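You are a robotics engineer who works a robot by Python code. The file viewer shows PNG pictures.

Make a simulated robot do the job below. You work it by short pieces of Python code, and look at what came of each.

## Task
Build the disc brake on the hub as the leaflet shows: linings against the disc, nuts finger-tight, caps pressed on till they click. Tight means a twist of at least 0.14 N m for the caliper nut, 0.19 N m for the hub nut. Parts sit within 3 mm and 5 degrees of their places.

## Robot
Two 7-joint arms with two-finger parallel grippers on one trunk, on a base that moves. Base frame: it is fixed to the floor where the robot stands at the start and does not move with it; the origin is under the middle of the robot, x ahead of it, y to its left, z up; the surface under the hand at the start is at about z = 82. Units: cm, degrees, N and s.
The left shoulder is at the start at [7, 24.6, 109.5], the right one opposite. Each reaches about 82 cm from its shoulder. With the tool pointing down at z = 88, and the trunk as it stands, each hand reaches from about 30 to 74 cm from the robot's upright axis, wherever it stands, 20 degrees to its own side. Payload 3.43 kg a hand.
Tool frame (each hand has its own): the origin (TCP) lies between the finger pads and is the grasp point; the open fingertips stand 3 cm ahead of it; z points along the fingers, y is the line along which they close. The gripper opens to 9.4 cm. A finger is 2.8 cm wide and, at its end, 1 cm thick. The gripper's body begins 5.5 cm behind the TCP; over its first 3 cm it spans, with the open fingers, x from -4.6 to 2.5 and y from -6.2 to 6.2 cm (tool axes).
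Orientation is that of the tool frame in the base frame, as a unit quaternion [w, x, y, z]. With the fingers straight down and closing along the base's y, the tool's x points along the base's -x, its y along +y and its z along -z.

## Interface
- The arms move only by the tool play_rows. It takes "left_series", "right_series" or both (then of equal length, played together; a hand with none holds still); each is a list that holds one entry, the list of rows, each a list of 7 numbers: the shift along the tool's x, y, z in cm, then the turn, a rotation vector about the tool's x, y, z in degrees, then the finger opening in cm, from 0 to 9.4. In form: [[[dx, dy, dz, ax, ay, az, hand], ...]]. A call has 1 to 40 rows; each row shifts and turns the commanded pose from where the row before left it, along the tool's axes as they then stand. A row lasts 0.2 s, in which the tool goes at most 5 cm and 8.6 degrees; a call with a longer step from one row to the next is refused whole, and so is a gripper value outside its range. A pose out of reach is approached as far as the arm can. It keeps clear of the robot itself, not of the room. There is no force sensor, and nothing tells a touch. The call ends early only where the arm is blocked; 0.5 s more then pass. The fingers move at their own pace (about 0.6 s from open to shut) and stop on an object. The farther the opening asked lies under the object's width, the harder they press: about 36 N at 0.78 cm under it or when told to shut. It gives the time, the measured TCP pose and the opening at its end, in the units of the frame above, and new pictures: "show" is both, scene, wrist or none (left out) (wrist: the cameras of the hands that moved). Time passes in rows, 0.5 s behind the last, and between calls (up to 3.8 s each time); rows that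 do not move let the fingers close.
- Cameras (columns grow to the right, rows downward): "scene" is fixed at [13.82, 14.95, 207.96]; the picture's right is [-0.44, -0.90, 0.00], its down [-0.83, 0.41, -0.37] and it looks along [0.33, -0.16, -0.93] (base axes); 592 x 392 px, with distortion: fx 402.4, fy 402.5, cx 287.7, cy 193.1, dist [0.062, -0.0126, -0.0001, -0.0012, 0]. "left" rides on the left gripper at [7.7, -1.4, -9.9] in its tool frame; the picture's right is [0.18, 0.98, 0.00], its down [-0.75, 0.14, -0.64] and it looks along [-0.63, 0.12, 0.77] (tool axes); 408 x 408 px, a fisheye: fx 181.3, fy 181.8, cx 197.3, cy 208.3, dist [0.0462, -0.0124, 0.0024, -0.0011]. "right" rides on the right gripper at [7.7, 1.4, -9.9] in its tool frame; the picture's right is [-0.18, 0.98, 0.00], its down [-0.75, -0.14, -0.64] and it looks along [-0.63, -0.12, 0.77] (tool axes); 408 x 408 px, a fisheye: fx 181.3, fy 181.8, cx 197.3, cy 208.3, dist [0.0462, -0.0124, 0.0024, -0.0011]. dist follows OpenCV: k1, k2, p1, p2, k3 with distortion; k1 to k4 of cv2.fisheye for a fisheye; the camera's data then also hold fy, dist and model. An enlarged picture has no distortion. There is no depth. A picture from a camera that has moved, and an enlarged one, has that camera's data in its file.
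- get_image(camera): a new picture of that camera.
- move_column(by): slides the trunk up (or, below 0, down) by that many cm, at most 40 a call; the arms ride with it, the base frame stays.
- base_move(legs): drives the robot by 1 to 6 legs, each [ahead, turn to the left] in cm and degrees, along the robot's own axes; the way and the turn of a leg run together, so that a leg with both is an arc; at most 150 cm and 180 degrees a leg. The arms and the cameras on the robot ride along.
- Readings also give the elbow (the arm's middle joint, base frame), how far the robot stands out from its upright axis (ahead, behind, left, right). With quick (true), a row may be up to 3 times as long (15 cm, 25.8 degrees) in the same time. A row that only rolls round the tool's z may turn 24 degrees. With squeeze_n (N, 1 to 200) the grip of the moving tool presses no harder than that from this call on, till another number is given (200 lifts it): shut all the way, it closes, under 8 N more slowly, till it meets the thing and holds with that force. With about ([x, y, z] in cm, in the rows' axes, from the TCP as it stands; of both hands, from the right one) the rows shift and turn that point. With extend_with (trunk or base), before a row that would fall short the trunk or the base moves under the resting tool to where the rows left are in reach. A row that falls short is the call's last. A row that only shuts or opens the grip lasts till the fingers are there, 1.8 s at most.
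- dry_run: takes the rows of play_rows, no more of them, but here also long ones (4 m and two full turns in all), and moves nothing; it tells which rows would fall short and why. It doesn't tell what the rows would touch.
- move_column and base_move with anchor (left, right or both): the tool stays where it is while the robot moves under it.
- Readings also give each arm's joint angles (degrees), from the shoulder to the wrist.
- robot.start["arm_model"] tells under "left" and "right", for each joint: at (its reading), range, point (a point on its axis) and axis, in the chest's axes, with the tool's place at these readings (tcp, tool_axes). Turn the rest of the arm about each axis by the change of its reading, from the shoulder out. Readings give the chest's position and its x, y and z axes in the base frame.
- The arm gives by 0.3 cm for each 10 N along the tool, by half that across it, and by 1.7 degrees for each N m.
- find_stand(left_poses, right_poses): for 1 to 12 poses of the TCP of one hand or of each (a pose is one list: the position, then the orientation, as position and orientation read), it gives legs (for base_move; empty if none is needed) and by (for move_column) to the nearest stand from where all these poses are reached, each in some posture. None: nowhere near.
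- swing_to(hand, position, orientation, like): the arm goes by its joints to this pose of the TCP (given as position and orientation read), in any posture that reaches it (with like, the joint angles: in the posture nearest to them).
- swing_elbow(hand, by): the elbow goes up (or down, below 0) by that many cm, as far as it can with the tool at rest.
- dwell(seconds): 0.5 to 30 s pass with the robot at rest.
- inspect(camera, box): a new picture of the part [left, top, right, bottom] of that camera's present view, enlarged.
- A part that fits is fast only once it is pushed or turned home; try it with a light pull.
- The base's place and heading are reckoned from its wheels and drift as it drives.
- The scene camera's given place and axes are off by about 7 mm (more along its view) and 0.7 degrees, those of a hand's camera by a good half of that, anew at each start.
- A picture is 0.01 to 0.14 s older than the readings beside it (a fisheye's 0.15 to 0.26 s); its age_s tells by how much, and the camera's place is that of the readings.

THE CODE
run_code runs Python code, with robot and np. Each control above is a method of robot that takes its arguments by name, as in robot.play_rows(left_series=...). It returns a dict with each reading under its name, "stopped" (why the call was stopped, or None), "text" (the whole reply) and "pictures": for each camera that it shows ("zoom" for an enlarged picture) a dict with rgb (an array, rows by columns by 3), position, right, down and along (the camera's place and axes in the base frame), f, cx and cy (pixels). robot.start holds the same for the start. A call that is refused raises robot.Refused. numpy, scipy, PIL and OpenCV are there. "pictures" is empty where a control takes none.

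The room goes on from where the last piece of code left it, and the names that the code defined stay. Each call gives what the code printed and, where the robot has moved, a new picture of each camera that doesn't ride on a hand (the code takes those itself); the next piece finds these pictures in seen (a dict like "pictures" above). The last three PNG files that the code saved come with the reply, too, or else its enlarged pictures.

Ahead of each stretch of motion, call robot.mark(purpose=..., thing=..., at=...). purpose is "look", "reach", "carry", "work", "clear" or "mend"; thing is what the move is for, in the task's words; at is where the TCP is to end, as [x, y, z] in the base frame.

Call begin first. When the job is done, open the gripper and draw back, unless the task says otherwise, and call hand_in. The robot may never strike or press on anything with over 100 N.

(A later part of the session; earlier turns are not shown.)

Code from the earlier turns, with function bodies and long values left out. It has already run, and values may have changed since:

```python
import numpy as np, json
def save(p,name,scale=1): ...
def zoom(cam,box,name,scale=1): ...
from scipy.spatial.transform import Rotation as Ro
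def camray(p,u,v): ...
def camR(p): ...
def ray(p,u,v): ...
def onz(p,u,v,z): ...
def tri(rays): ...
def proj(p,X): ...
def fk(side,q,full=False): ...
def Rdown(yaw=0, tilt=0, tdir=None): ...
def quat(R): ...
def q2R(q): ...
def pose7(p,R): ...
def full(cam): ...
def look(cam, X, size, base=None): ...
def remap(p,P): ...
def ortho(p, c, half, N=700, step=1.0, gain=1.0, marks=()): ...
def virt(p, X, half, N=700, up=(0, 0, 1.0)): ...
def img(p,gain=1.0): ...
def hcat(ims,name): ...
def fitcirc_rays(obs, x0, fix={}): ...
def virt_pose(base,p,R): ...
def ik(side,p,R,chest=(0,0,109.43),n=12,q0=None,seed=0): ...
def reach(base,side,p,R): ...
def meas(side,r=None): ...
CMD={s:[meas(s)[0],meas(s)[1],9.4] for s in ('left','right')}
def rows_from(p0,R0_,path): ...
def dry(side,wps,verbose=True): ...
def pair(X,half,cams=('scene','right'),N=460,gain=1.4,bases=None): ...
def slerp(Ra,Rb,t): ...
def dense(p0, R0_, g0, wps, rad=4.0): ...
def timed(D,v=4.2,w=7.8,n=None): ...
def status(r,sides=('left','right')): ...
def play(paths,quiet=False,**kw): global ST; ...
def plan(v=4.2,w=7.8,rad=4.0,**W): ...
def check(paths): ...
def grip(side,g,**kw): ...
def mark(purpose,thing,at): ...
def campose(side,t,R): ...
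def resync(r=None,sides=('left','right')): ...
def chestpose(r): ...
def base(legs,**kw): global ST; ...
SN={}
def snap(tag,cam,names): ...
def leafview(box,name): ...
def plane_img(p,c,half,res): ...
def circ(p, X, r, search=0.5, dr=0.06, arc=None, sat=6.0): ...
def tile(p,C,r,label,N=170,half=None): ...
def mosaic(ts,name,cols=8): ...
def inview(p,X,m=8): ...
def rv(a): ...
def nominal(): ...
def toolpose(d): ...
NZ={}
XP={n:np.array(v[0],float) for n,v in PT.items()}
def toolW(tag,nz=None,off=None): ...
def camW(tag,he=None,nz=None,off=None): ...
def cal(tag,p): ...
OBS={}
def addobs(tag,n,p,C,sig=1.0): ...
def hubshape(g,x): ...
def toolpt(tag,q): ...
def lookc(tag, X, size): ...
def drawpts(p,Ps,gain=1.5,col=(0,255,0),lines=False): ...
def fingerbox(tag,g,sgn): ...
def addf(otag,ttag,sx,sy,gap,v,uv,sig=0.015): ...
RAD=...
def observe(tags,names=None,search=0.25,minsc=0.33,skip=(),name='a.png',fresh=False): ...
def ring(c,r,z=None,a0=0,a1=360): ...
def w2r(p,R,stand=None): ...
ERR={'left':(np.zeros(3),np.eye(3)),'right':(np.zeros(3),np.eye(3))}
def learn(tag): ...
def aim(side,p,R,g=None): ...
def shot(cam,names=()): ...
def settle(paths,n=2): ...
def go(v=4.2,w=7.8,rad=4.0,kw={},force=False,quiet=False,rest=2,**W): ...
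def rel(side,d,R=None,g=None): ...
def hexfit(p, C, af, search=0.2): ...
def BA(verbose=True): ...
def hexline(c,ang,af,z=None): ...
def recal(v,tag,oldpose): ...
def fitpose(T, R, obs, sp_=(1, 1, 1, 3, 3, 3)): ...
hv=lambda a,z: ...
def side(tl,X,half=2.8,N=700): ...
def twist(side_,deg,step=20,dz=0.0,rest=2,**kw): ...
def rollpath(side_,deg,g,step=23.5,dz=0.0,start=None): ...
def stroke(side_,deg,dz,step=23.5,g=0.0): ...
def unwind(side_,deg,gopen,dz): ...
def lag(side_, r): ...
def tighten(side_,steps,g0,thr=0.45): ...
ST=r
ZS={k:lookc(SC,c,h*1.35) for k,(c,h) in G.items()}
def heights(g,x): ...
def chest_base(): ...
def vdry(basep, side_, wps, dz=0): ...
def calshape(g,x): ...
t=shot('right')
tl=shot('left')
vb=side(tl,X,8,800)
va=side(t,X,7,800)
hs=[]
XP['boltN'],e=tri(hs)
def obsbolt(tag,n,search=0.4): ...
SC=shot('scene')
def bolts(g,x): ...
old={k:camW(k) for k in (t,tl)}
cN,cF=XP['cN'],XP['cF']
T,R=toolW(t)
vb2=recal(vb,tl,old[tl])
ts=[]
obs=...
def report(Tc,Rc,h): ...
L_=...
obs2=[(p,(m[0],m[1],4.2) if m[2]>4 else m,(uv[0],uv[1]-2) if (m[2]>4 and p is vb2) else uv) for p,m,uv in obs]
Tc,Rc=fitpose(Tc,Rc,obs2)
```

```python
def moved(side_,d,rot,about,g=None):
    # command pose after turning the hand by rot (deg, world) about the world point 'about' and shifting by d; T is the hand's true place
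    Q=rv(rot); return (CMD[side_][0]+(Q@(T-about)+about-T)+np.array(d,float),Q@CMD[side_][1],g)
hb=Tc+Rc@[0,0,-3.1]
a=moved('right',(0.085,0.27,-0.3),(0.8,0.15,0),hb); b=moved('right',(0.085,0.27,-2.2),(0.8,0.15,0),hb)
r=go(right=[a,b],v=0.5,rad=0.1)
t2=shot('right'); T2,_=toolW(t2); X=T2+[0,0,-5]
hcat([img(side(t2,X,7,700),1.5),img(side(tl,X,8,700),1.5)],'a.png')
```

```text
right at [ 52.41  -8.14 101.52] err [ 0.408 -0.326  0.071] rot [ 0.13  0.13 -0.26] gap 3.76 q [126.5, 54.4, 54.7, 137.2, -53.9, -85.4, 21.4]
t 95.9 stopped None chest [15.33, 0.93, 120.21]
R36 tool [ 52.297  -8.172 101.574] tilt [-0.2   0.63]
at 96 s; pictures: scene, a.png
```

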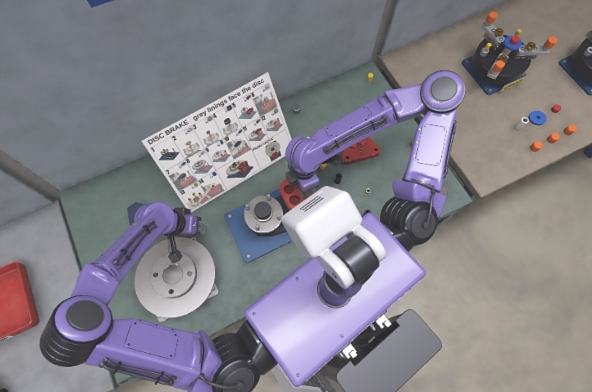

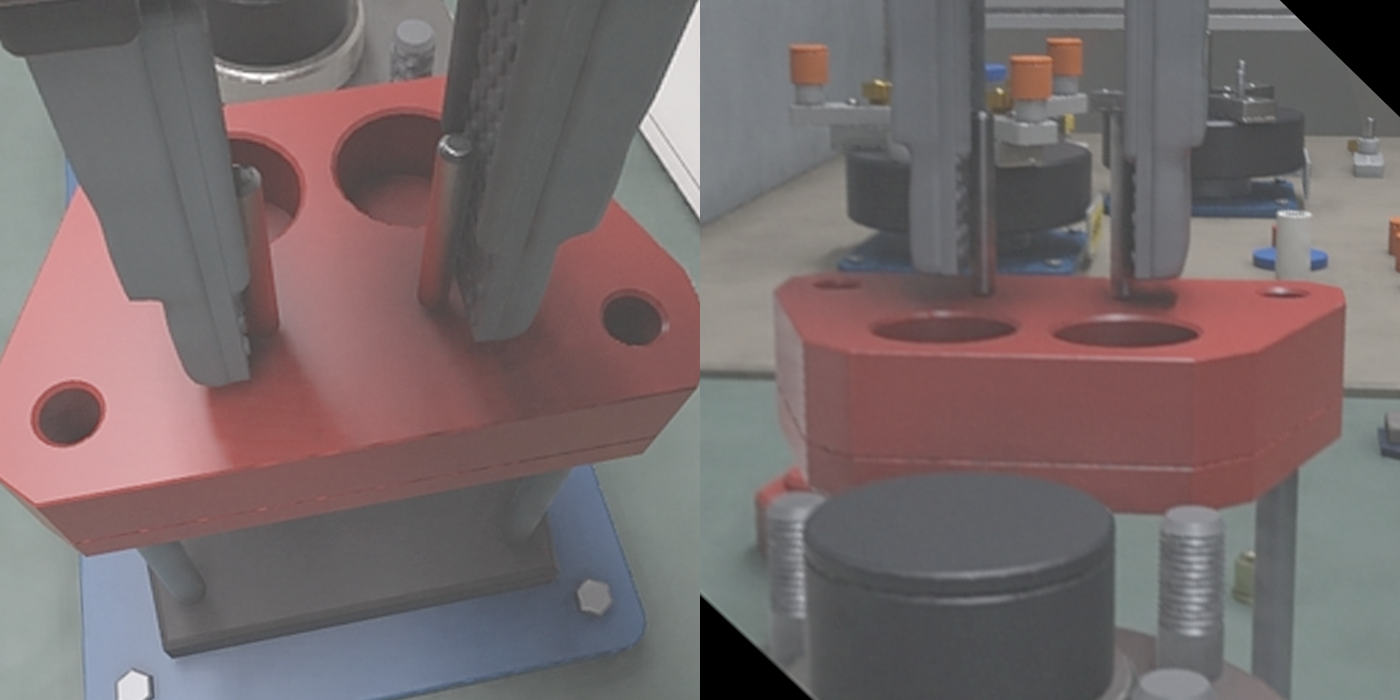

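```python
r=go(right=[rel('right',(0,0,-5.5))],v=1.2,rest=0)
e=meas('right')[0]-CMD['right'][0]
if e[2]<0.45:
    r=go(right=[rel('right',(0,0,-4.5))],v=1.0)
t2=shot('right'); T2,_=toolW(t2); X=T2+[0,0,-5]
hcat([drawpts(side(t2,X,7.5,700),[ring(c,.55,88.0) for c in (cN,cF)]),img(side(SC,X,8,700),1.5)],'a.png')
```

```text
right at [52.36 -8.   96.13] err [ 0.358 -0.186  0.181] rot [-0.12  0.21 -0.26] gap 3.76 q [118.5, 52.0, 51.5, 136.0, -66.0, -79.1, 22.3]
t 97.9 stopped None chest [15.36, 0.78, 120.08]
right at [52.43 -8.07 91.94] err [ 0.428 -0.256  0.491] rot [ 0.13 -0.04 -0.26] gap 3.76 q [111.4, 50.5, 49.7, 134.1, -75.7, -74.6, 23.2]
t 99.8 stopped None chest [15.29, 0.91, 120.37]
R37 tool [52.33  -8.198 91.897] tilt [0.03 0.66]
at 100 s; pictures: scene, a.png
```

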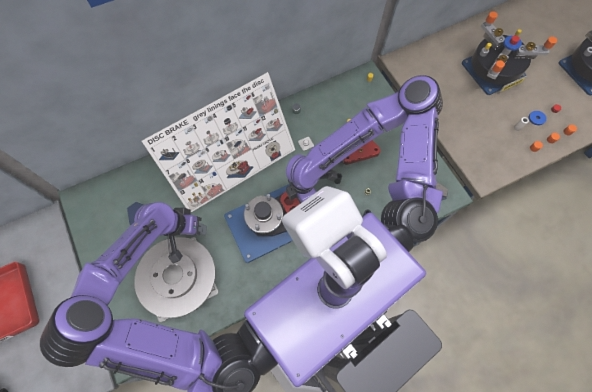

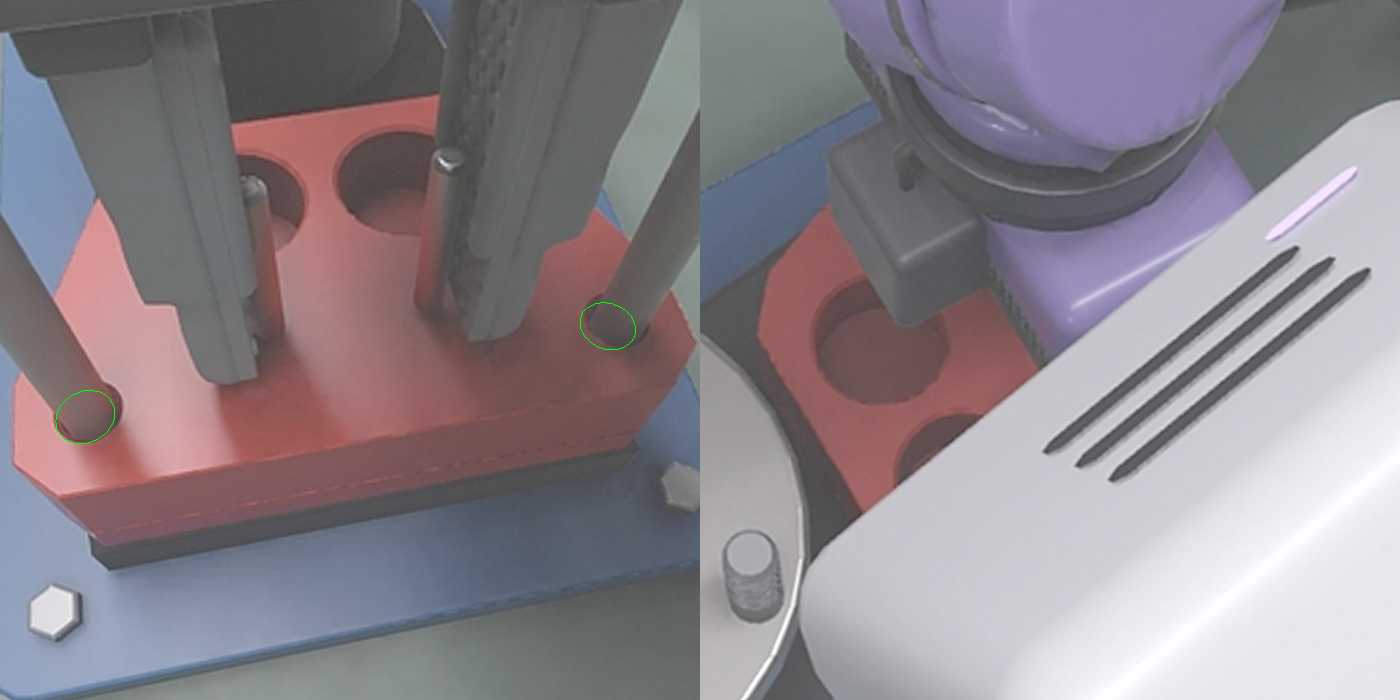

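```python
mark('clear','lower caliper half',[52.2,-10,101])
r=go(right=[rel('right',(0,0,0.3),g=4.6)],rest=0,quiet=True)
ERR['right']=(np.array([.42,-.25,.06]),rv([.15,.1,-.2]))
r=go(right=[rel('right',(0,0,5.5)),aim('right',(53.5,-10.5,101.5),Rdown(85))],rad=2,rest=3)
t=shot('right'); cm=(cN+cF)/2
XP['pA']=np.array([cm[0]+1.9,cm[1]+4.4,88.1]); XP['pB']=np.array([cm[0]-1.9,cm[1]+4.4,88.1]); RAD.update(pA=1.51,pB=1.51)
ts=[obsbolt(t,'boltN'),obsbolt(t,'boltF')]
observe([t],['pA','pB','cN','cF','blue','yel3','sp1'],fresh=True,search=0.35,minsc=0.28,name='b.png')
observe([SC],['pA','pB'],fresh=True,search=0.35,name='c.png')
X=np.r_[cm[:2]+[0,1.5],87.5]; img(side(t,X,8,800),1.5).save('a.png')
```

```text
right at [ 53.55 -10.42 101.66] err [ 0.335 -0.308  0.22 ] rot [ 0.23  0.18 -0.19] gap 4.55 q [128.6, 59.4, 52.0, 136.9, -53.7, -88.1, 22.3]
t 102.5 stopped None chest [15.35, 0.95, 120.13]
R38 tool [ 53.506 -10.57  101.667] tilt [-0.05  0.14]
R38 boltN [ 0.017 -0.1    0.   ] 0.9 0.71
R38 boltF [ 0.09  -0.114  0.   ] 0.93 0.43
at 102 s; pictures: scene, b.png, c.png, a.png
```

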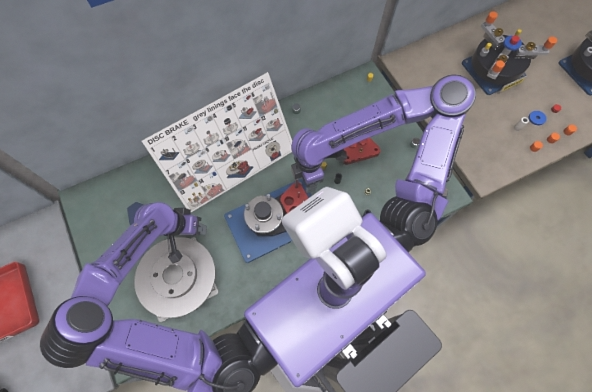

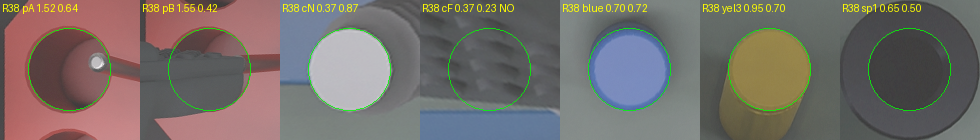

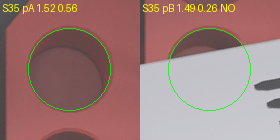

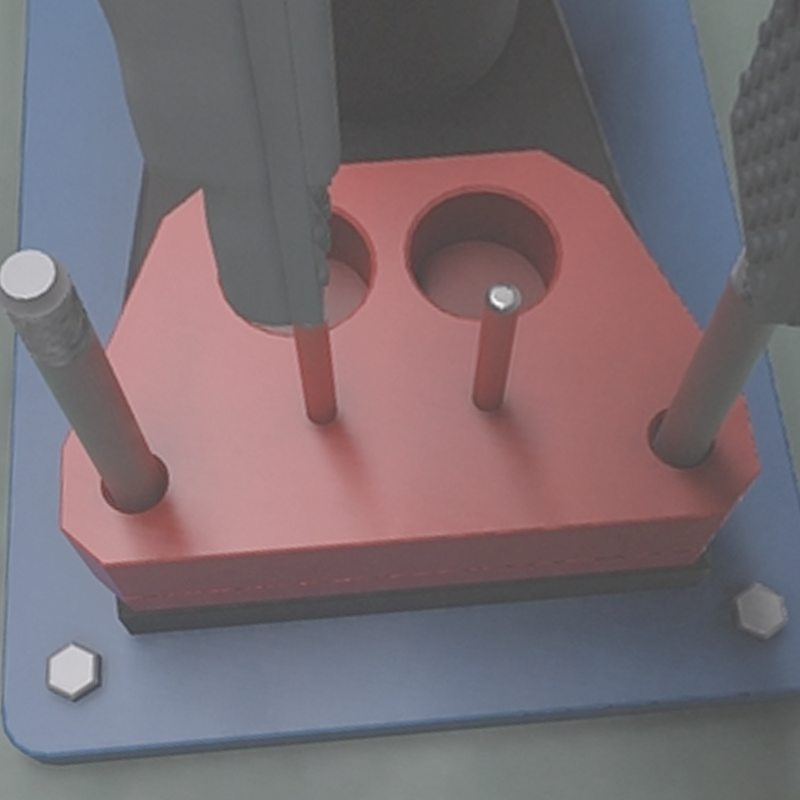

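```python
OBS.pop((t,'pB'),None)
BA(1); print(XP['pA'],XP['cN'],XP['cF']); XP['pB']=XP['pA']-[3.8,0,0]
learn(t); ERR['right']=(np.array([.45,-.25,.03]),rv([.3,.15,0]))
pi1=XP['pist1']; Rp=Rdown(0,5)
def tcp_for(point,R,depth):
    # TCP such that the point lies 'depth' cm along the fingers from it
    return np.array(point,float)-R[:,2]*depth
gp=tcp_for(pi1,Rp,2.1)
mark('reach','piston',gp)
r=go(right=[aim('right',(70,-25,99),Rdown(25,3),4.4),aim('right',gp+[-1.2,0,3.2],Rp)],rad=10,rest=3)
t=shot('right'); print(ST['stands out'])
observe([t],['pist1','peg','yel2'],fresh=True,search=0.5,name='b.png'); BA(0); learn(t); pi1=XP['pist1']; print(pi1)
drawpts(side(t,pi1-[0,0,1],3,600),[ring(pi1,1.38),ring(pi1,1.45,82.1)]).save('a.png')
```

```text
left [ 0.028 -0.284 -0.429 -0.253  0.714 -0.089] +- [0.03 0.02 0.06 0.06 0.07 0.06]
right [ 0.187  0.084  0.117 -0.333  0.345  0.079] +- [0.03 0.02 0.05 0.05 0.07 0.05]
scene [-0.416 -0.201  0.127  0.339 -0.413 -0.147] +- [0.13 0.14 0.13 0.06 0.06 0.05]
OFF {0: array([ 0.064,  0.003, -0.035]), 1: array([0., 0., 0.]), 9: array([ 0.37 , -0.042, -0.038]), 2: array([-0.145, -0.124, -0.055])} cost 59.8 n 146 med 0.005 fing [1.357 0.093 2.98 ] [1.  0.9 0.5 0.3 0.7 1.  0.4]
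big []
[54.109 -4.819 88.053] [47.032 -9.255 96.112] [57.43  -9.264 96.111]
track err right [ 0.373 -0.26   0.14 ] [ 0.385  0.128 -0.16 ]
right at [ 85.17 -23.58  89.84] err [ 0.39  -0.029 -0.009] rot [0.41 0.11 0.06] gap 4.4 q [98.5, 38.9, 49.2, 57.7, -45.9, -70.7, 42.7]
t 106.1 stopped None chest [15.3, 0.86, 120.23]
R39 tool [ 85.051 -23.777  89.847] tilt [5.04 0.11]
[67.7, 27.2, 47.5, 48.7]
track err right [ 0.418 -0.115 -0.012] [0.401 0.115 0.007]
[ 86.456 -23.938  84.587]
at 106 s; pictures: scene, b.png, a.png
```

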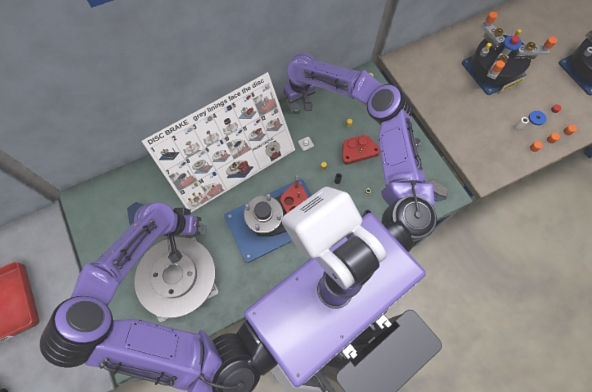

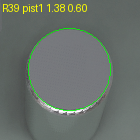

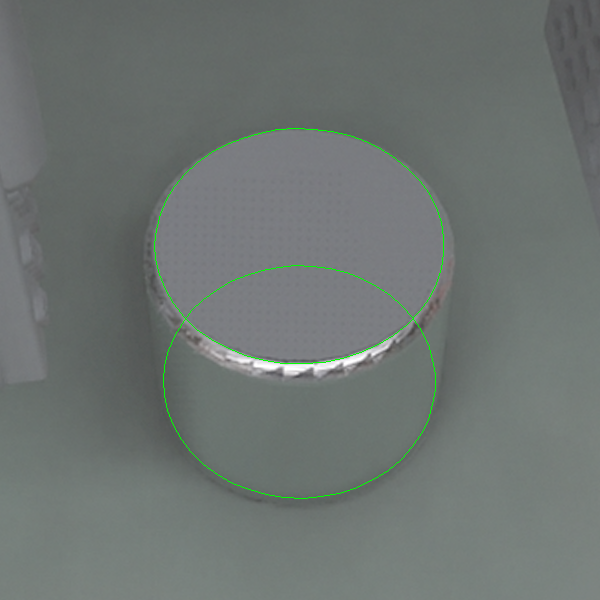

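```python
RAD['pist1']=RAD['pist2']=1.38
gp=tcp_for(pi1,Rp,2.05)
r=go(right=[aim('right',gp+[-0.1,0,1.8],Rp),aim('right',gp,Rp)],v=2,rad=1,rest=0,quiet=True)
r=grip('right',0)
pA=XP['pA']; Rq=Rdown(90,5); hv_=tcp_for([pA[0],pA[1],91.3],Rq,2.05)
ERR['right']=(np.array([.38,-.26,.14]),rv([.2,.13,-.2]))
mark('carry','piston',hv_-[0,0,2])
r=go(right=[rel('right',(-1.5,0,6)),aim('right',(64,-17,103),Rdown(60,5)),aim('right',hv_+[0,0,9.5],Rq),aim('right',hv_,Rq)],rad=[3,8,3.5],rest=3)
t=shot('right'); T,R=toolW(t); save(SN[t]['full'],'r.png',2)
top=T+R@[0,0,2.05]; X=top-[0,0,2]
hcat([drawpts(side(t,X,3.5,700),[ring(top,1.38),ring(top,1.475,top[2]-2.5),ring(pA,1.515),ring(XP['pB'],1.515)]),img(side(SC,X,6,700),1.5)],'a.png')
```

```text
right at [ 86.44 -23.83  86.71] err [ 0.404 -0.178  0.069] rot [0.39 0.19 0.17] gap 2.83 q [92.0, 34.4, 50.3, 47.9, -43.4, -69.2, 37.6]
t 107.8 stopped None chest [15.29, 0.88, 120.23]
right at [54.36 -4.66 93.51] err [ 0.476 -0.057  0.308] rot [ 0.31 -0.12 -0.03] gap 2.84 q [112.2, 46.9, 53.0, 129.8, -72.0, -70.3, 19.4]
t 111.9 stopped None chest [15.29, 0.87, 120.19]
R40 tool [54.12  -4.821 93.474] tilt [0.26 5.11]
at 112 s; pictures: scene, r.png, a.png
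```

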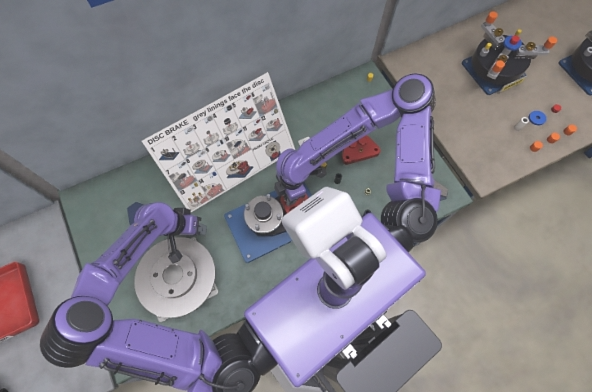

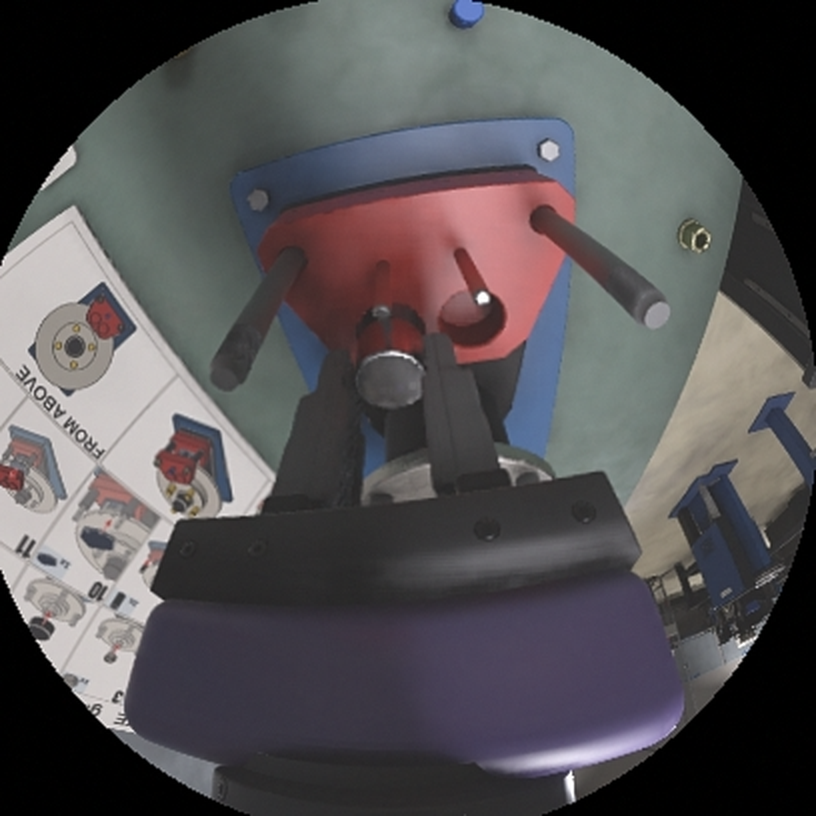

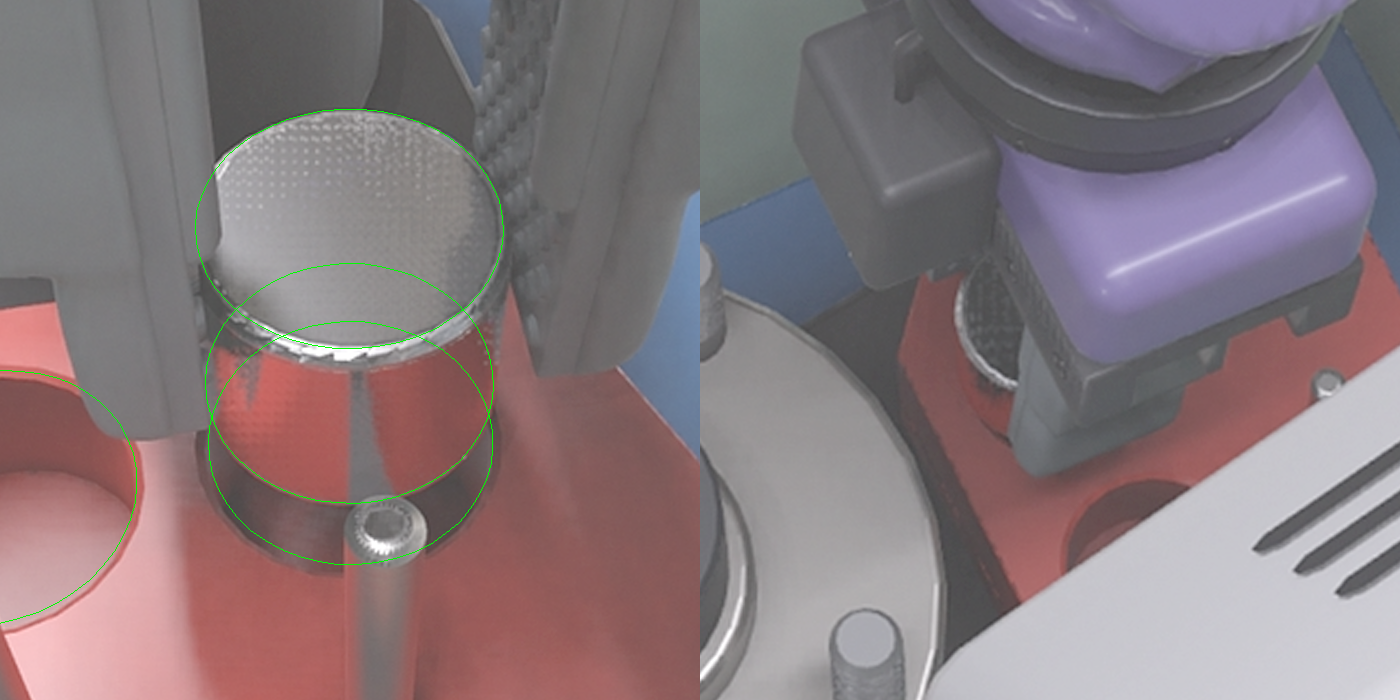

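```python
ts=[obsbolt(t,'boltN')]
observe([t],['pB','cN','cF'],fresh=True,search=0.3,minsc=0.28,name='b.png')
def bores(g,x): return np.r_[(g('pA')[2]-g('pB')[2])/.01,(np.linalg.norm(g('pA')-g('pB'))-3.8)/.01,(g('pA')[1]-g('pB')[1])/.03]
EXTRA=[hubshape,heights,calshape,bolts,bores]
BA(1); pA,pB=XP['pA'],XP['pB']; T,R=toolW(t); top=T+R@[0,0,2.05]
p=lookc(t,top-[0,0,1.5],3.6); C,rr,sc=circ(p,top,1.38,search=0.25,dr=0.03); print('top',C,rr,sc,'pred',top,'bore',pA,pB,NZ[t])
drawpts(virt(p,top-[0,0,2],3.2,800),[ring(C,1.38),ring(C,1.475,C[2]-2.5),ring(pA,1.515),ring(pA,1.61,pA[2]+.1),ring(pB,1.515)]).save('a.png')
```

```text
R40 boltN [-0.016 -0.065  0.   ] 0.9 0.7
left [ 0.029 -0.287 -0.429 -0.259  0.712 -0.098] +- [0.03 0.02 0.06 0.06 0.07 0.06]
right [ 0.186  0.079  0.118 -0.338  0.345  0.069] +- [0.03 0.02 0.05 0.05 0.06 0.05]
scene [-0.428 -0.227  0.134  0.349 -0.416 -0.139] +- [0.12 0.13 0.12 0.06 0.06 0.05]
OFF {0: array([ 0.065, -0.003, -0.037]), 1: array([0., 0., 0.]), 9: array([ 0.371, -0.047, -0.04 ]), 2: array([-0.144, -0.123, -0.073])} cost 61.3 n 151 med 0.005 fing [1.357 0.092 2.979] [1.1 0.8 0.4 0.3 0.7 0.9 0.4]
big []
top [54.189 -4.584 91.475] 1.3598541631102083 0.6440244317054749 pred [54.164 -4.589 91.475] bore [54.109 -4.822 88.046] [50.309 -4.825 88.046] [ 0.029  0.041  0.043  0.001 -0.003 -0.021]
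at 112 s; pictures: b.png, a.png
```

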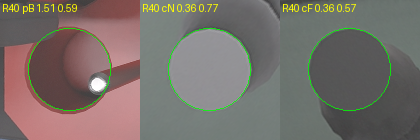

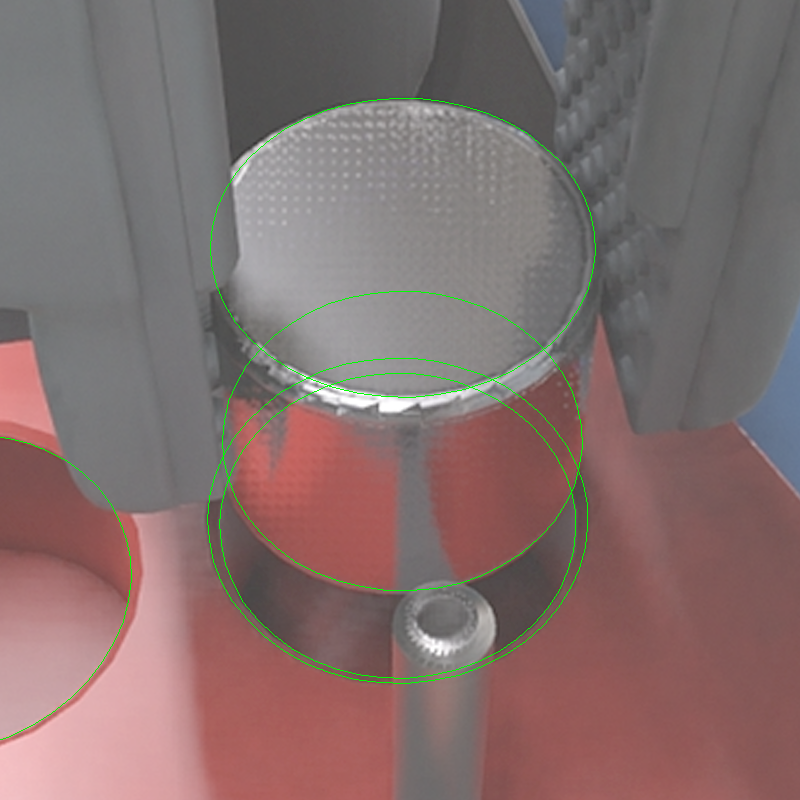

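```python
d=pA-C
r=go(right=[rel('right',(d[0],d[1],-0.35)),rel('right',(d[0],d[1],-2.12))],v=0.5,rad=0.1)
t=shot('right'); T,R=toolW(t); top=T+R@[0,0,2.05]
drawpts(side(t,top-[0,0,1],3.2,700),[ring(top,1.38),ring(pA,1.61,pA[2]+.1)]).save('a.png')
```

```text
right at [54.2  -4.88 91.28] err [ 0.395 -0.039  0.198] rot [ 0.31 -0.12 -0.03] gap 2.84 q [109.7, 46.3, 51.3, 128.9, -76.3, -67.8, 19.5]
t 113.6 stopped None chest [15.26, 0.88, 120.19]
R41 tool [54.108 -5.017 91.32 ] tilt [0.24 5.06]
at 114 s; pictures: scene, a.png
```

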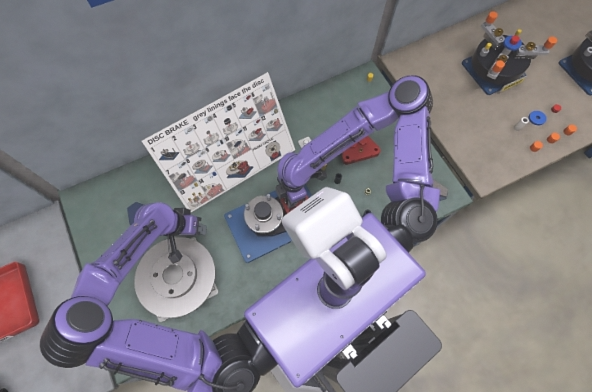

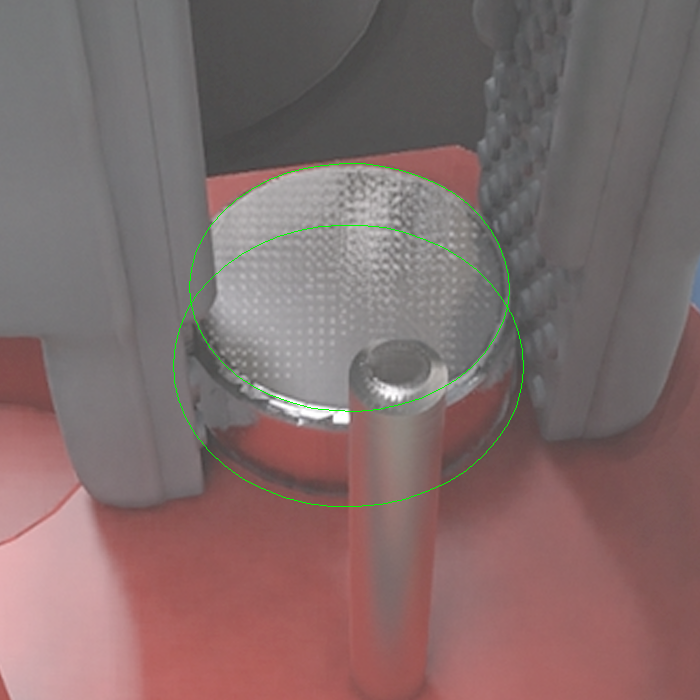

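```python
mark('clear','piston',T+[0,0,3])
r=play({'right':[(CMD['right'][0],CMD['right'][1],3.7)]*2})
t=shot('right'); p=lookc(t,pA,3.5)
for z in (88.2,88.4,88.6): print(circ(p,[pA[0],pA[1],z],1.38,search=0.4,dr=0.03))
drawpts(virt(p,pA,3.0,700),[ring(pA,1.38,88.45),ring(pA,1.61,pA[2]+.1)]).save('a.png')
```

```text
right at [53.97 -4.98 91.16] err [ 0.165 -0.139  0.078] rot [ 0.22  0.12 -0.02] gap 3.75 q [109.7, 46.3, 51.2, 129.0, -76.1, -67.8, 19.4]
t 114.4 stopped None chest [15.27, 0.87, 120.19]
R42 tool [53.894 -5.142 91.216] tilt [-0.    4.98]
(array([54.077, -4.649, 88.2  ]), 1.3903383054368803, 0.6376090049743652)
(array([53.986, -4.806, 88.4  ]), 1.3947910890740083, 0.6626898646354675)
(array([53.977, -4.974, 88.6  ]), 1.3865630396757964, 0.6836320757865906)
at 114 s; pictures: scene, a.png
```

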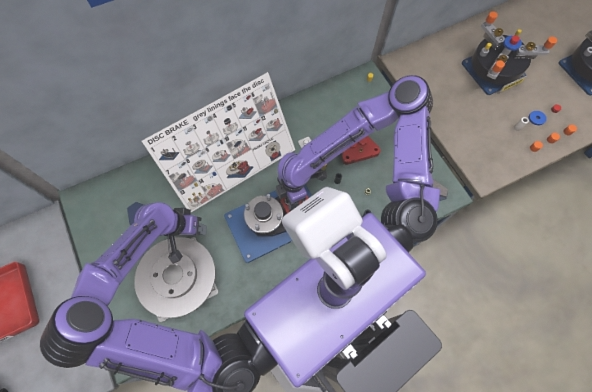

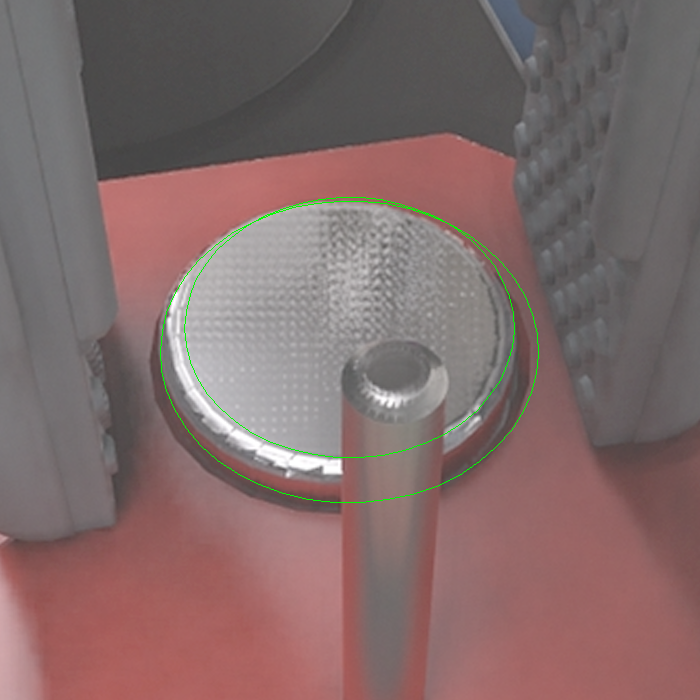

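```python
pi2=XP['pist2']; Rq=Rdown(90); gp=tcp_for(pi2,Rq,2.1)
ERR['right']=(np.array([.35,-.2,.08]),rv([.3,.1,-.05]))
mark('reach','piston',gp)
r=go(right=[rel('right',(0,-0.3,10)),aim('right',(57,-32,100),Rq,4.4),aim('right',gp+[0,0,3.5],Rq)],rad=[3,10],rest=3)
t=shot('right')
XP['yel4']=np.array([46.97,-49.83,84.58]); RAD['yel4']=.94; SN[SC]['z_yel4']=ZS['yel4']; observe([SC],['yel4'],name='c.png')
observe([t],['pist2','yel4','uA'],fresh=True,search=0.5,name='b.png'); BA(0); learn(t); pi2=XP['pist2']; print(pi2)
drawpts(side(t,pi2-[0,0,1],3,600),[ring(pi2,1.38),ring(pi2,1.45,82.1)]).save('a.png')
SN[t]['padR']=lookc(t,[37.5,-50.5,83],6)
```

```text
right at [ 55.56 -54.35  90.23] err [ 0.4   -0.242  0.124] rot [ 0.38 -0.14  0.04] gap 4.49 q [139.7, 129.9, 50.4, 100.7, -77.7, -119.9, -57.7]
t 119.1 stopped None chest [15.27, 0.79, 120.39]
R43 tool [ 55.374 -54.439  90.229] tilt [0.3 0. ]
track err right [ 0.307 -0.19   0.107] [ 0.304 -0.173  0.02 ]
[ 55.329 -54.446  84.574]
at 119 s; pictures: scene, c.png, b.png, a.png
```

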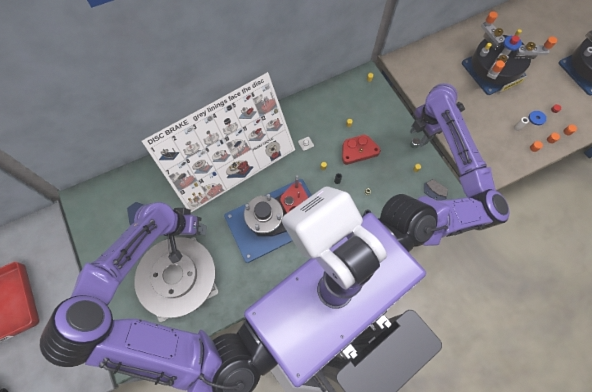

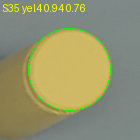

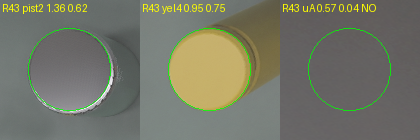

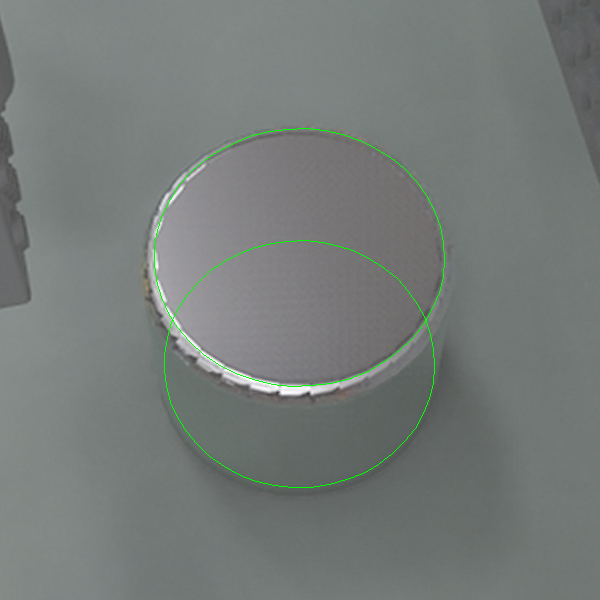

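```python
print(ST['right_elbow'])
gp=tcp_for(pi2,Rq,2.1)
r=go(right=[aim('right',gp,Rq)],v=2,rest=0,quiet=True)
r=grip('right',0); print(r['right_elbow'])
pB=XP['pB']; hv_=tcp_for([pB[0],pB[1],91.3],Rq,2.1)
ERR['right']=(np.array([.36,-.08,.22]),rv([.28,0,-.05]))
mark('carry','piston',hv_-[0,0,1.7])
r=go(right=[rel('right',(0,0.5,6)),aim('right',(58,-24,103),Rq),aim('right',hv_+[1,0,9.5],Rq),aim('right',hv_+[0,0,3],Rq),aim('right',hv_,Rq)],rad=[3,8,3.2,1],rest=3)
t=shot('right'); ts=[obsbolt(t,'boltN')]
observe([t],['cN','cF'],fresh=True,search=0.3,minsc=0.28,name='b.png')
BA(0); pA,pB=XP['pA'],XP['pB']; T,R=toolW(t); top=T+R@[0,0,2.1]
p=lookc(t,top-[0,0,1.5],3.6); C,rr,sc=circ(p,top,1.38,search=0.25,dr=0.03); print('top',C,rr,sc,'pred',top,'bore',pB,NZ[t])
drawpts(virt(p,top-[0,0,2],3.2,800),[ring(C,1.38),ring(C,1.475,C[2]-2.5),ring(pB,1.515),ring(pB,1.61,pB[2]+.1),ring(pA,1.38,88.55)]).save('a.png')
```

```text
[22.83, -46.77, 106.34]
right at [ 55.76 -54.42  86.54] err [ 0.469 -0.285 -0.026] rot [ 0.47 -0.33 -0.01] gap 2.84 q [142.6, 131.4, 45.1, 97.5, -83.6, -114.4, -62.0]
t 121.1 stopped None chest [15.29, 0.86, 120.37]
[23.33, -46.3, 104.84]
right at [50.44 -4.96 93.17] err [ 0.32  -0.327 -0.01 ] rot [ 0.2   0.08 -0.17] gap 2.84 q [112.3, 42.6, 52.6, 134.4, -72.3, -74.6, 29.8]
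t 125.4 stopped None chest [15.25, 0.85, 120.44]
R44 tool [50.327 -4.989 93.193] tilt [-0.08 -0.09]
R44 boltN [-0.017  0.027  0.   ] 0.89 0.73
top [50.375 -4.906 91.05 ] 1.3807855443547767 0.613778829574585 pred [50.315 -5.002 91.05 ] bore [50.311 -4.823 88.047] [-0.009 -0.008 -0.043 -0.017 -0.031  0.041]
at 125 s; pictures: scene, b.png, a.png
```

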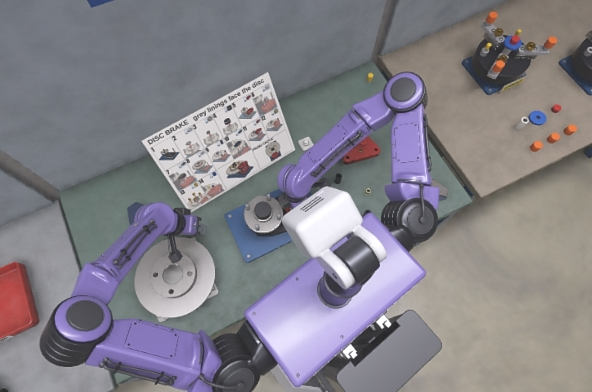

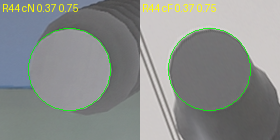

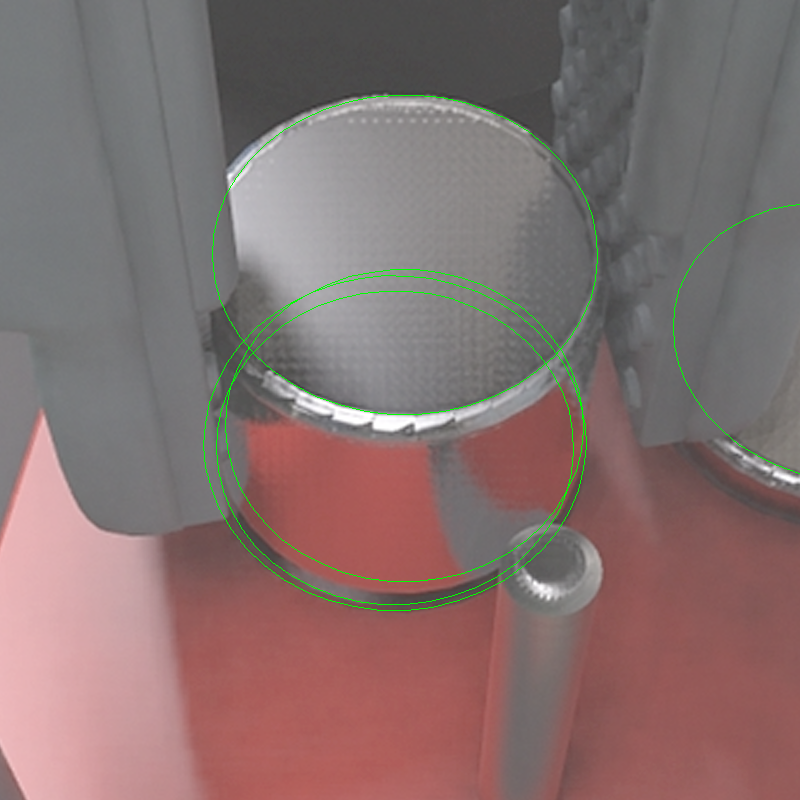

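```python
r=go(right=[rel('right',(-0.04,0.16,-0.1)),rel('right',(-0.04,0.16,-1.45))],v=0.45,rad=0.05,rest=1)
t=shot('right'); T,R=toolW(t); top=T+R@[0,0,2.1]
v0=side(t,pB+[0,0,.5],3.2,700); I0=drawpts(v0,[ring(top,1.38),ring(pB,1.61,pB[2]+.1)]); I0.save('a.png')
```

```text
right at [50.6  -4.8  91.93] err [ 0.52  -0.327  0.2  ] rot [ 0.2   0.08 -0.17] gap 2.84 q [110.6, 41.2, 51.8, 133.3, -74.8, -73.1, 30.2]
t 126.9 stopped None chest [15.25, 0.86, 120.44]
R45 tool [50.428 -4.798 91.89 ] tilt [-0.01 -0.12]
at 127 s; pictures: scene, a.png
```

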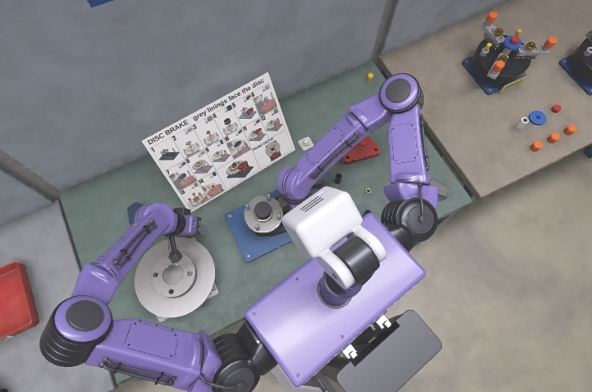

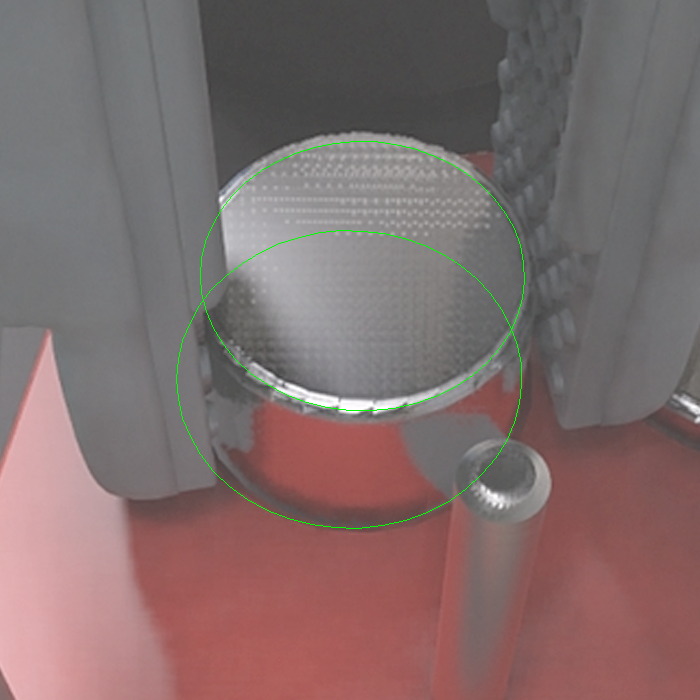

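```python
mark('clear','piston',[53,-8,102])
r=play({'right':[(CMD['right'][0],CMD['right'][1],3.6)]},quiet=True)
r=go(right=[rel('right',(0,0,7)),aim('right',(53.5,-10,102.5),Rdown(80),7.2)],rad=2.5,rest=3)
t=shot('right'); ts=[obsbolt(t,'boltN'),obsbolt(t,'boltF')]
observe([t],['cN','cF','blue','yel3'],fresh=True,search=0.3,minsc=0.28,name='b.png')
cm=(XP['cN']+XP['cF'])/2
XP['pinF']=np.array([cm[0]+1.6,cm[1]+1.14,92.25]); XP['pinN']=np.array([cm[0]-1.6,cm[1]+1.14,92.25]); RAD.update(pinF=.17,pinN=.17)
BA(0); learn(t)
X=np.r_[cm[:2]+[0,3],89]; v=side(t,X,6,800); SC=shot('scene'); v2=side(SC,X,7,800)
L_=[ring(XP[k],1.38,88.55) for k in('pA','pB')]+[ring(XP[k],.3) for k in('pinF','pinN')]+[ring(XP['spindle'],6,92.7)]
hcat([drawpts(v,L_),drawpts(v2,L_)],'a.png')
ZS['padR']=lookc(SC,[37.5,-50.5,83],7); ZS['padL']=lookc(SC,[74,40.5,83],7)
mosaic([ortho(ZS['padR'],[37.3,-50.7,82.5],5,760,gain=1.8),ortho(cal('R43','padR'),[37.3,-50.7,82.5],5,760,gain=1.8)],'c.png',2)
```

```text
right at [ 53.73 -10.11 102.45] err [ 0.41  -0.308  0.17 ] rot [0.21 0.09 0.18] gap 7.25 q [129.2, 58.1, 53.0, 136.1, -51.6, -88.9, 27.5]
t 129.2 stopped None chest [15.24, 0.88, 120.11]
R46 tool [ 53.635 -10.176 102.493] tilt [ 0.03 -0.08]
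R46 boltN [ 0.037 -0.118  0.   ] 0.89 0.72
R46 boltF [ 0.068 -0.123  0.   ] 0.93 0.43
track err right [ 0.446 -0.171  0.176] [ 0.265 -0.035  0.152]
at 129 s; pictures: scene, b.png, a.png, c.png
```

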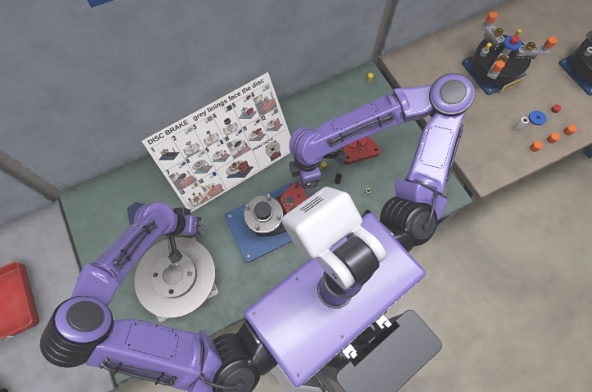

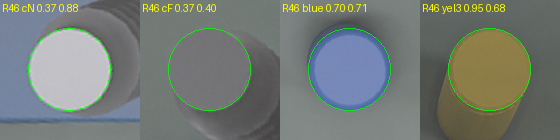

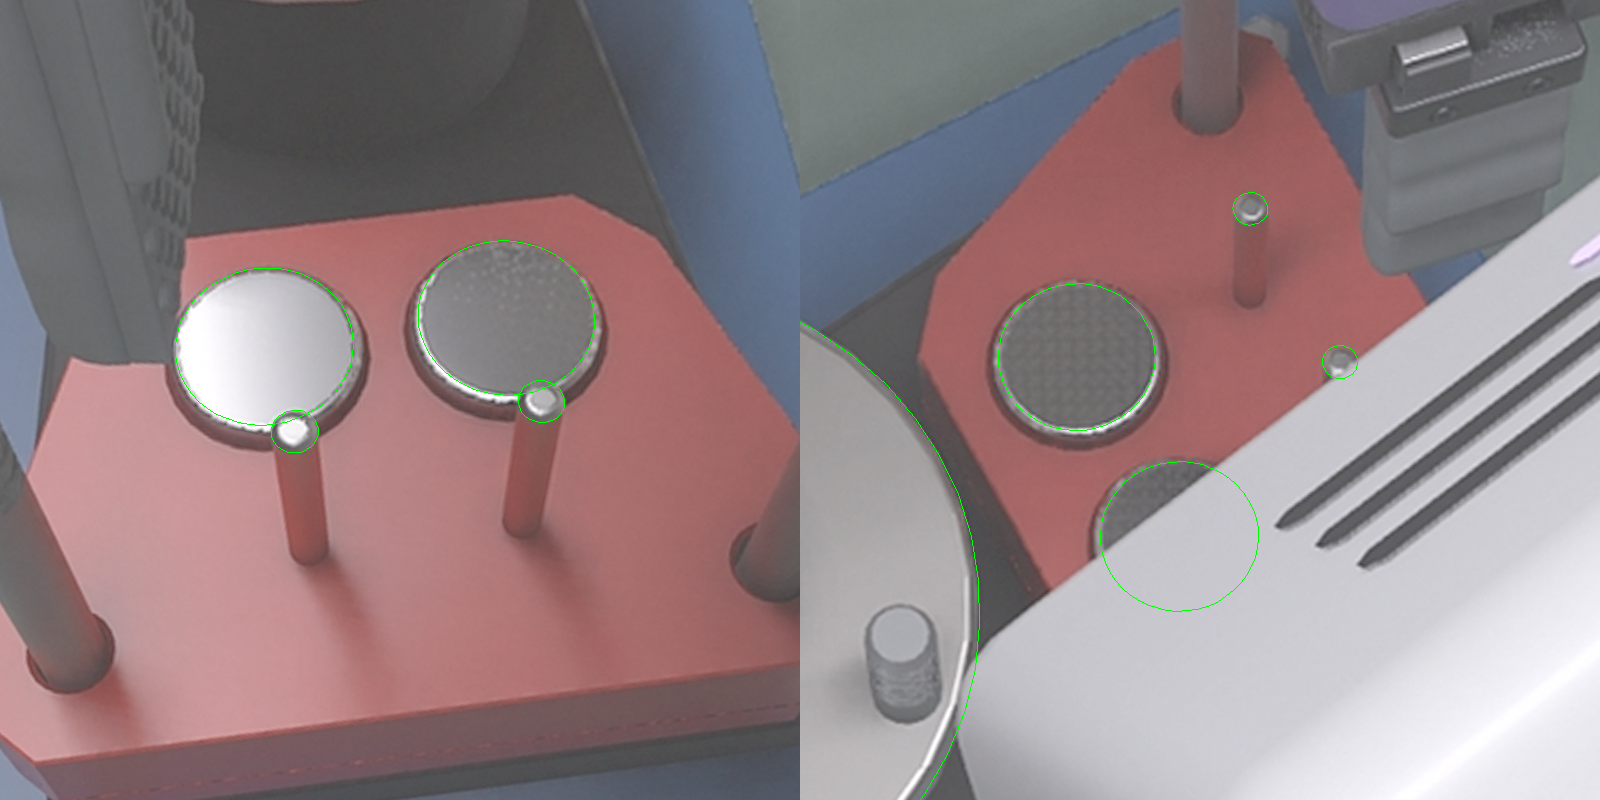

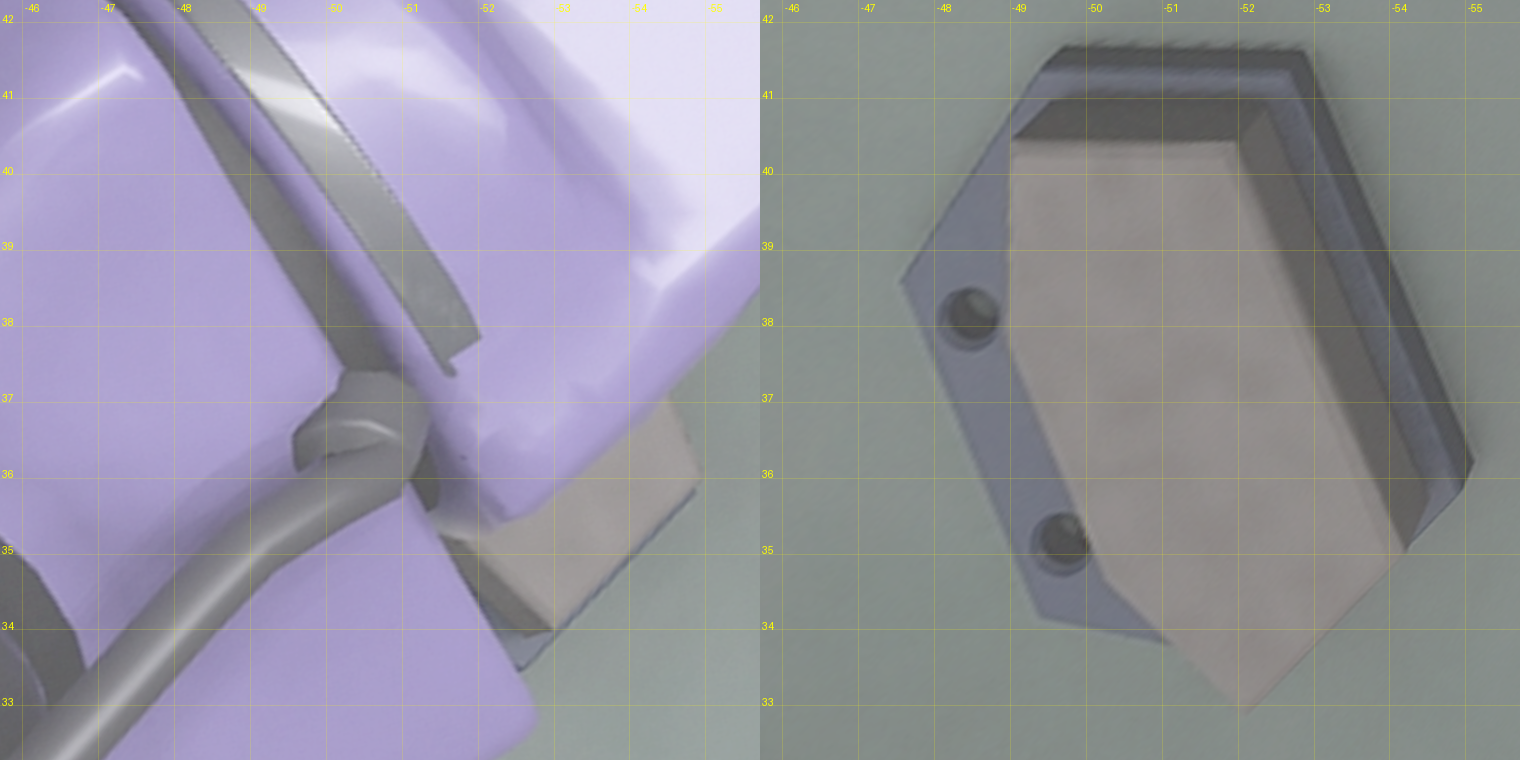

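```python
p43=cal('R43','padR')
for k,c in (('rA',(38.08,-48.45,82.5)),('rB',(35.12,-49.68,82.5))):
    XP[k]=np.array(c); RAD[k]=.42; SN['R43']['z_'+k]=SN['R43']['padR']
observe(['R43'],['rA','rB'],search=0.15,name='b.png')
ERR['right']=(np.array([.4,-.25,.05]),rv([.35,-.1,0]))
gp=np.array([37.47,-51.16,85.15])
Wp=[aim('right',(57,-38,98),Rdown(50)),aim('right',gp+[3,-1,7],Rdown(28)),aim('right',gp+[0,0,4],Rdown(22.6))]
print(check(plan(right=Wp+[aim('right',gp,Rdown(22.6))],rad=[12,2,1]))['text'])
print(dry('right',[w[:2] for w in Wp]+[(gp,Rdown(22.6)),(gp+[3,-1,7],Rdown(35)),((57,-38,101),Rdown(90)),((56,-15,102),Rdown(150)),((52.2,-5.9,101),Rdown(180)),((52.2,-5.9,91.6),Rdown(180))])['text'])
```

```text
every row is in reach
every row is in reach
at 129 s; pictures: scene, b.png
```

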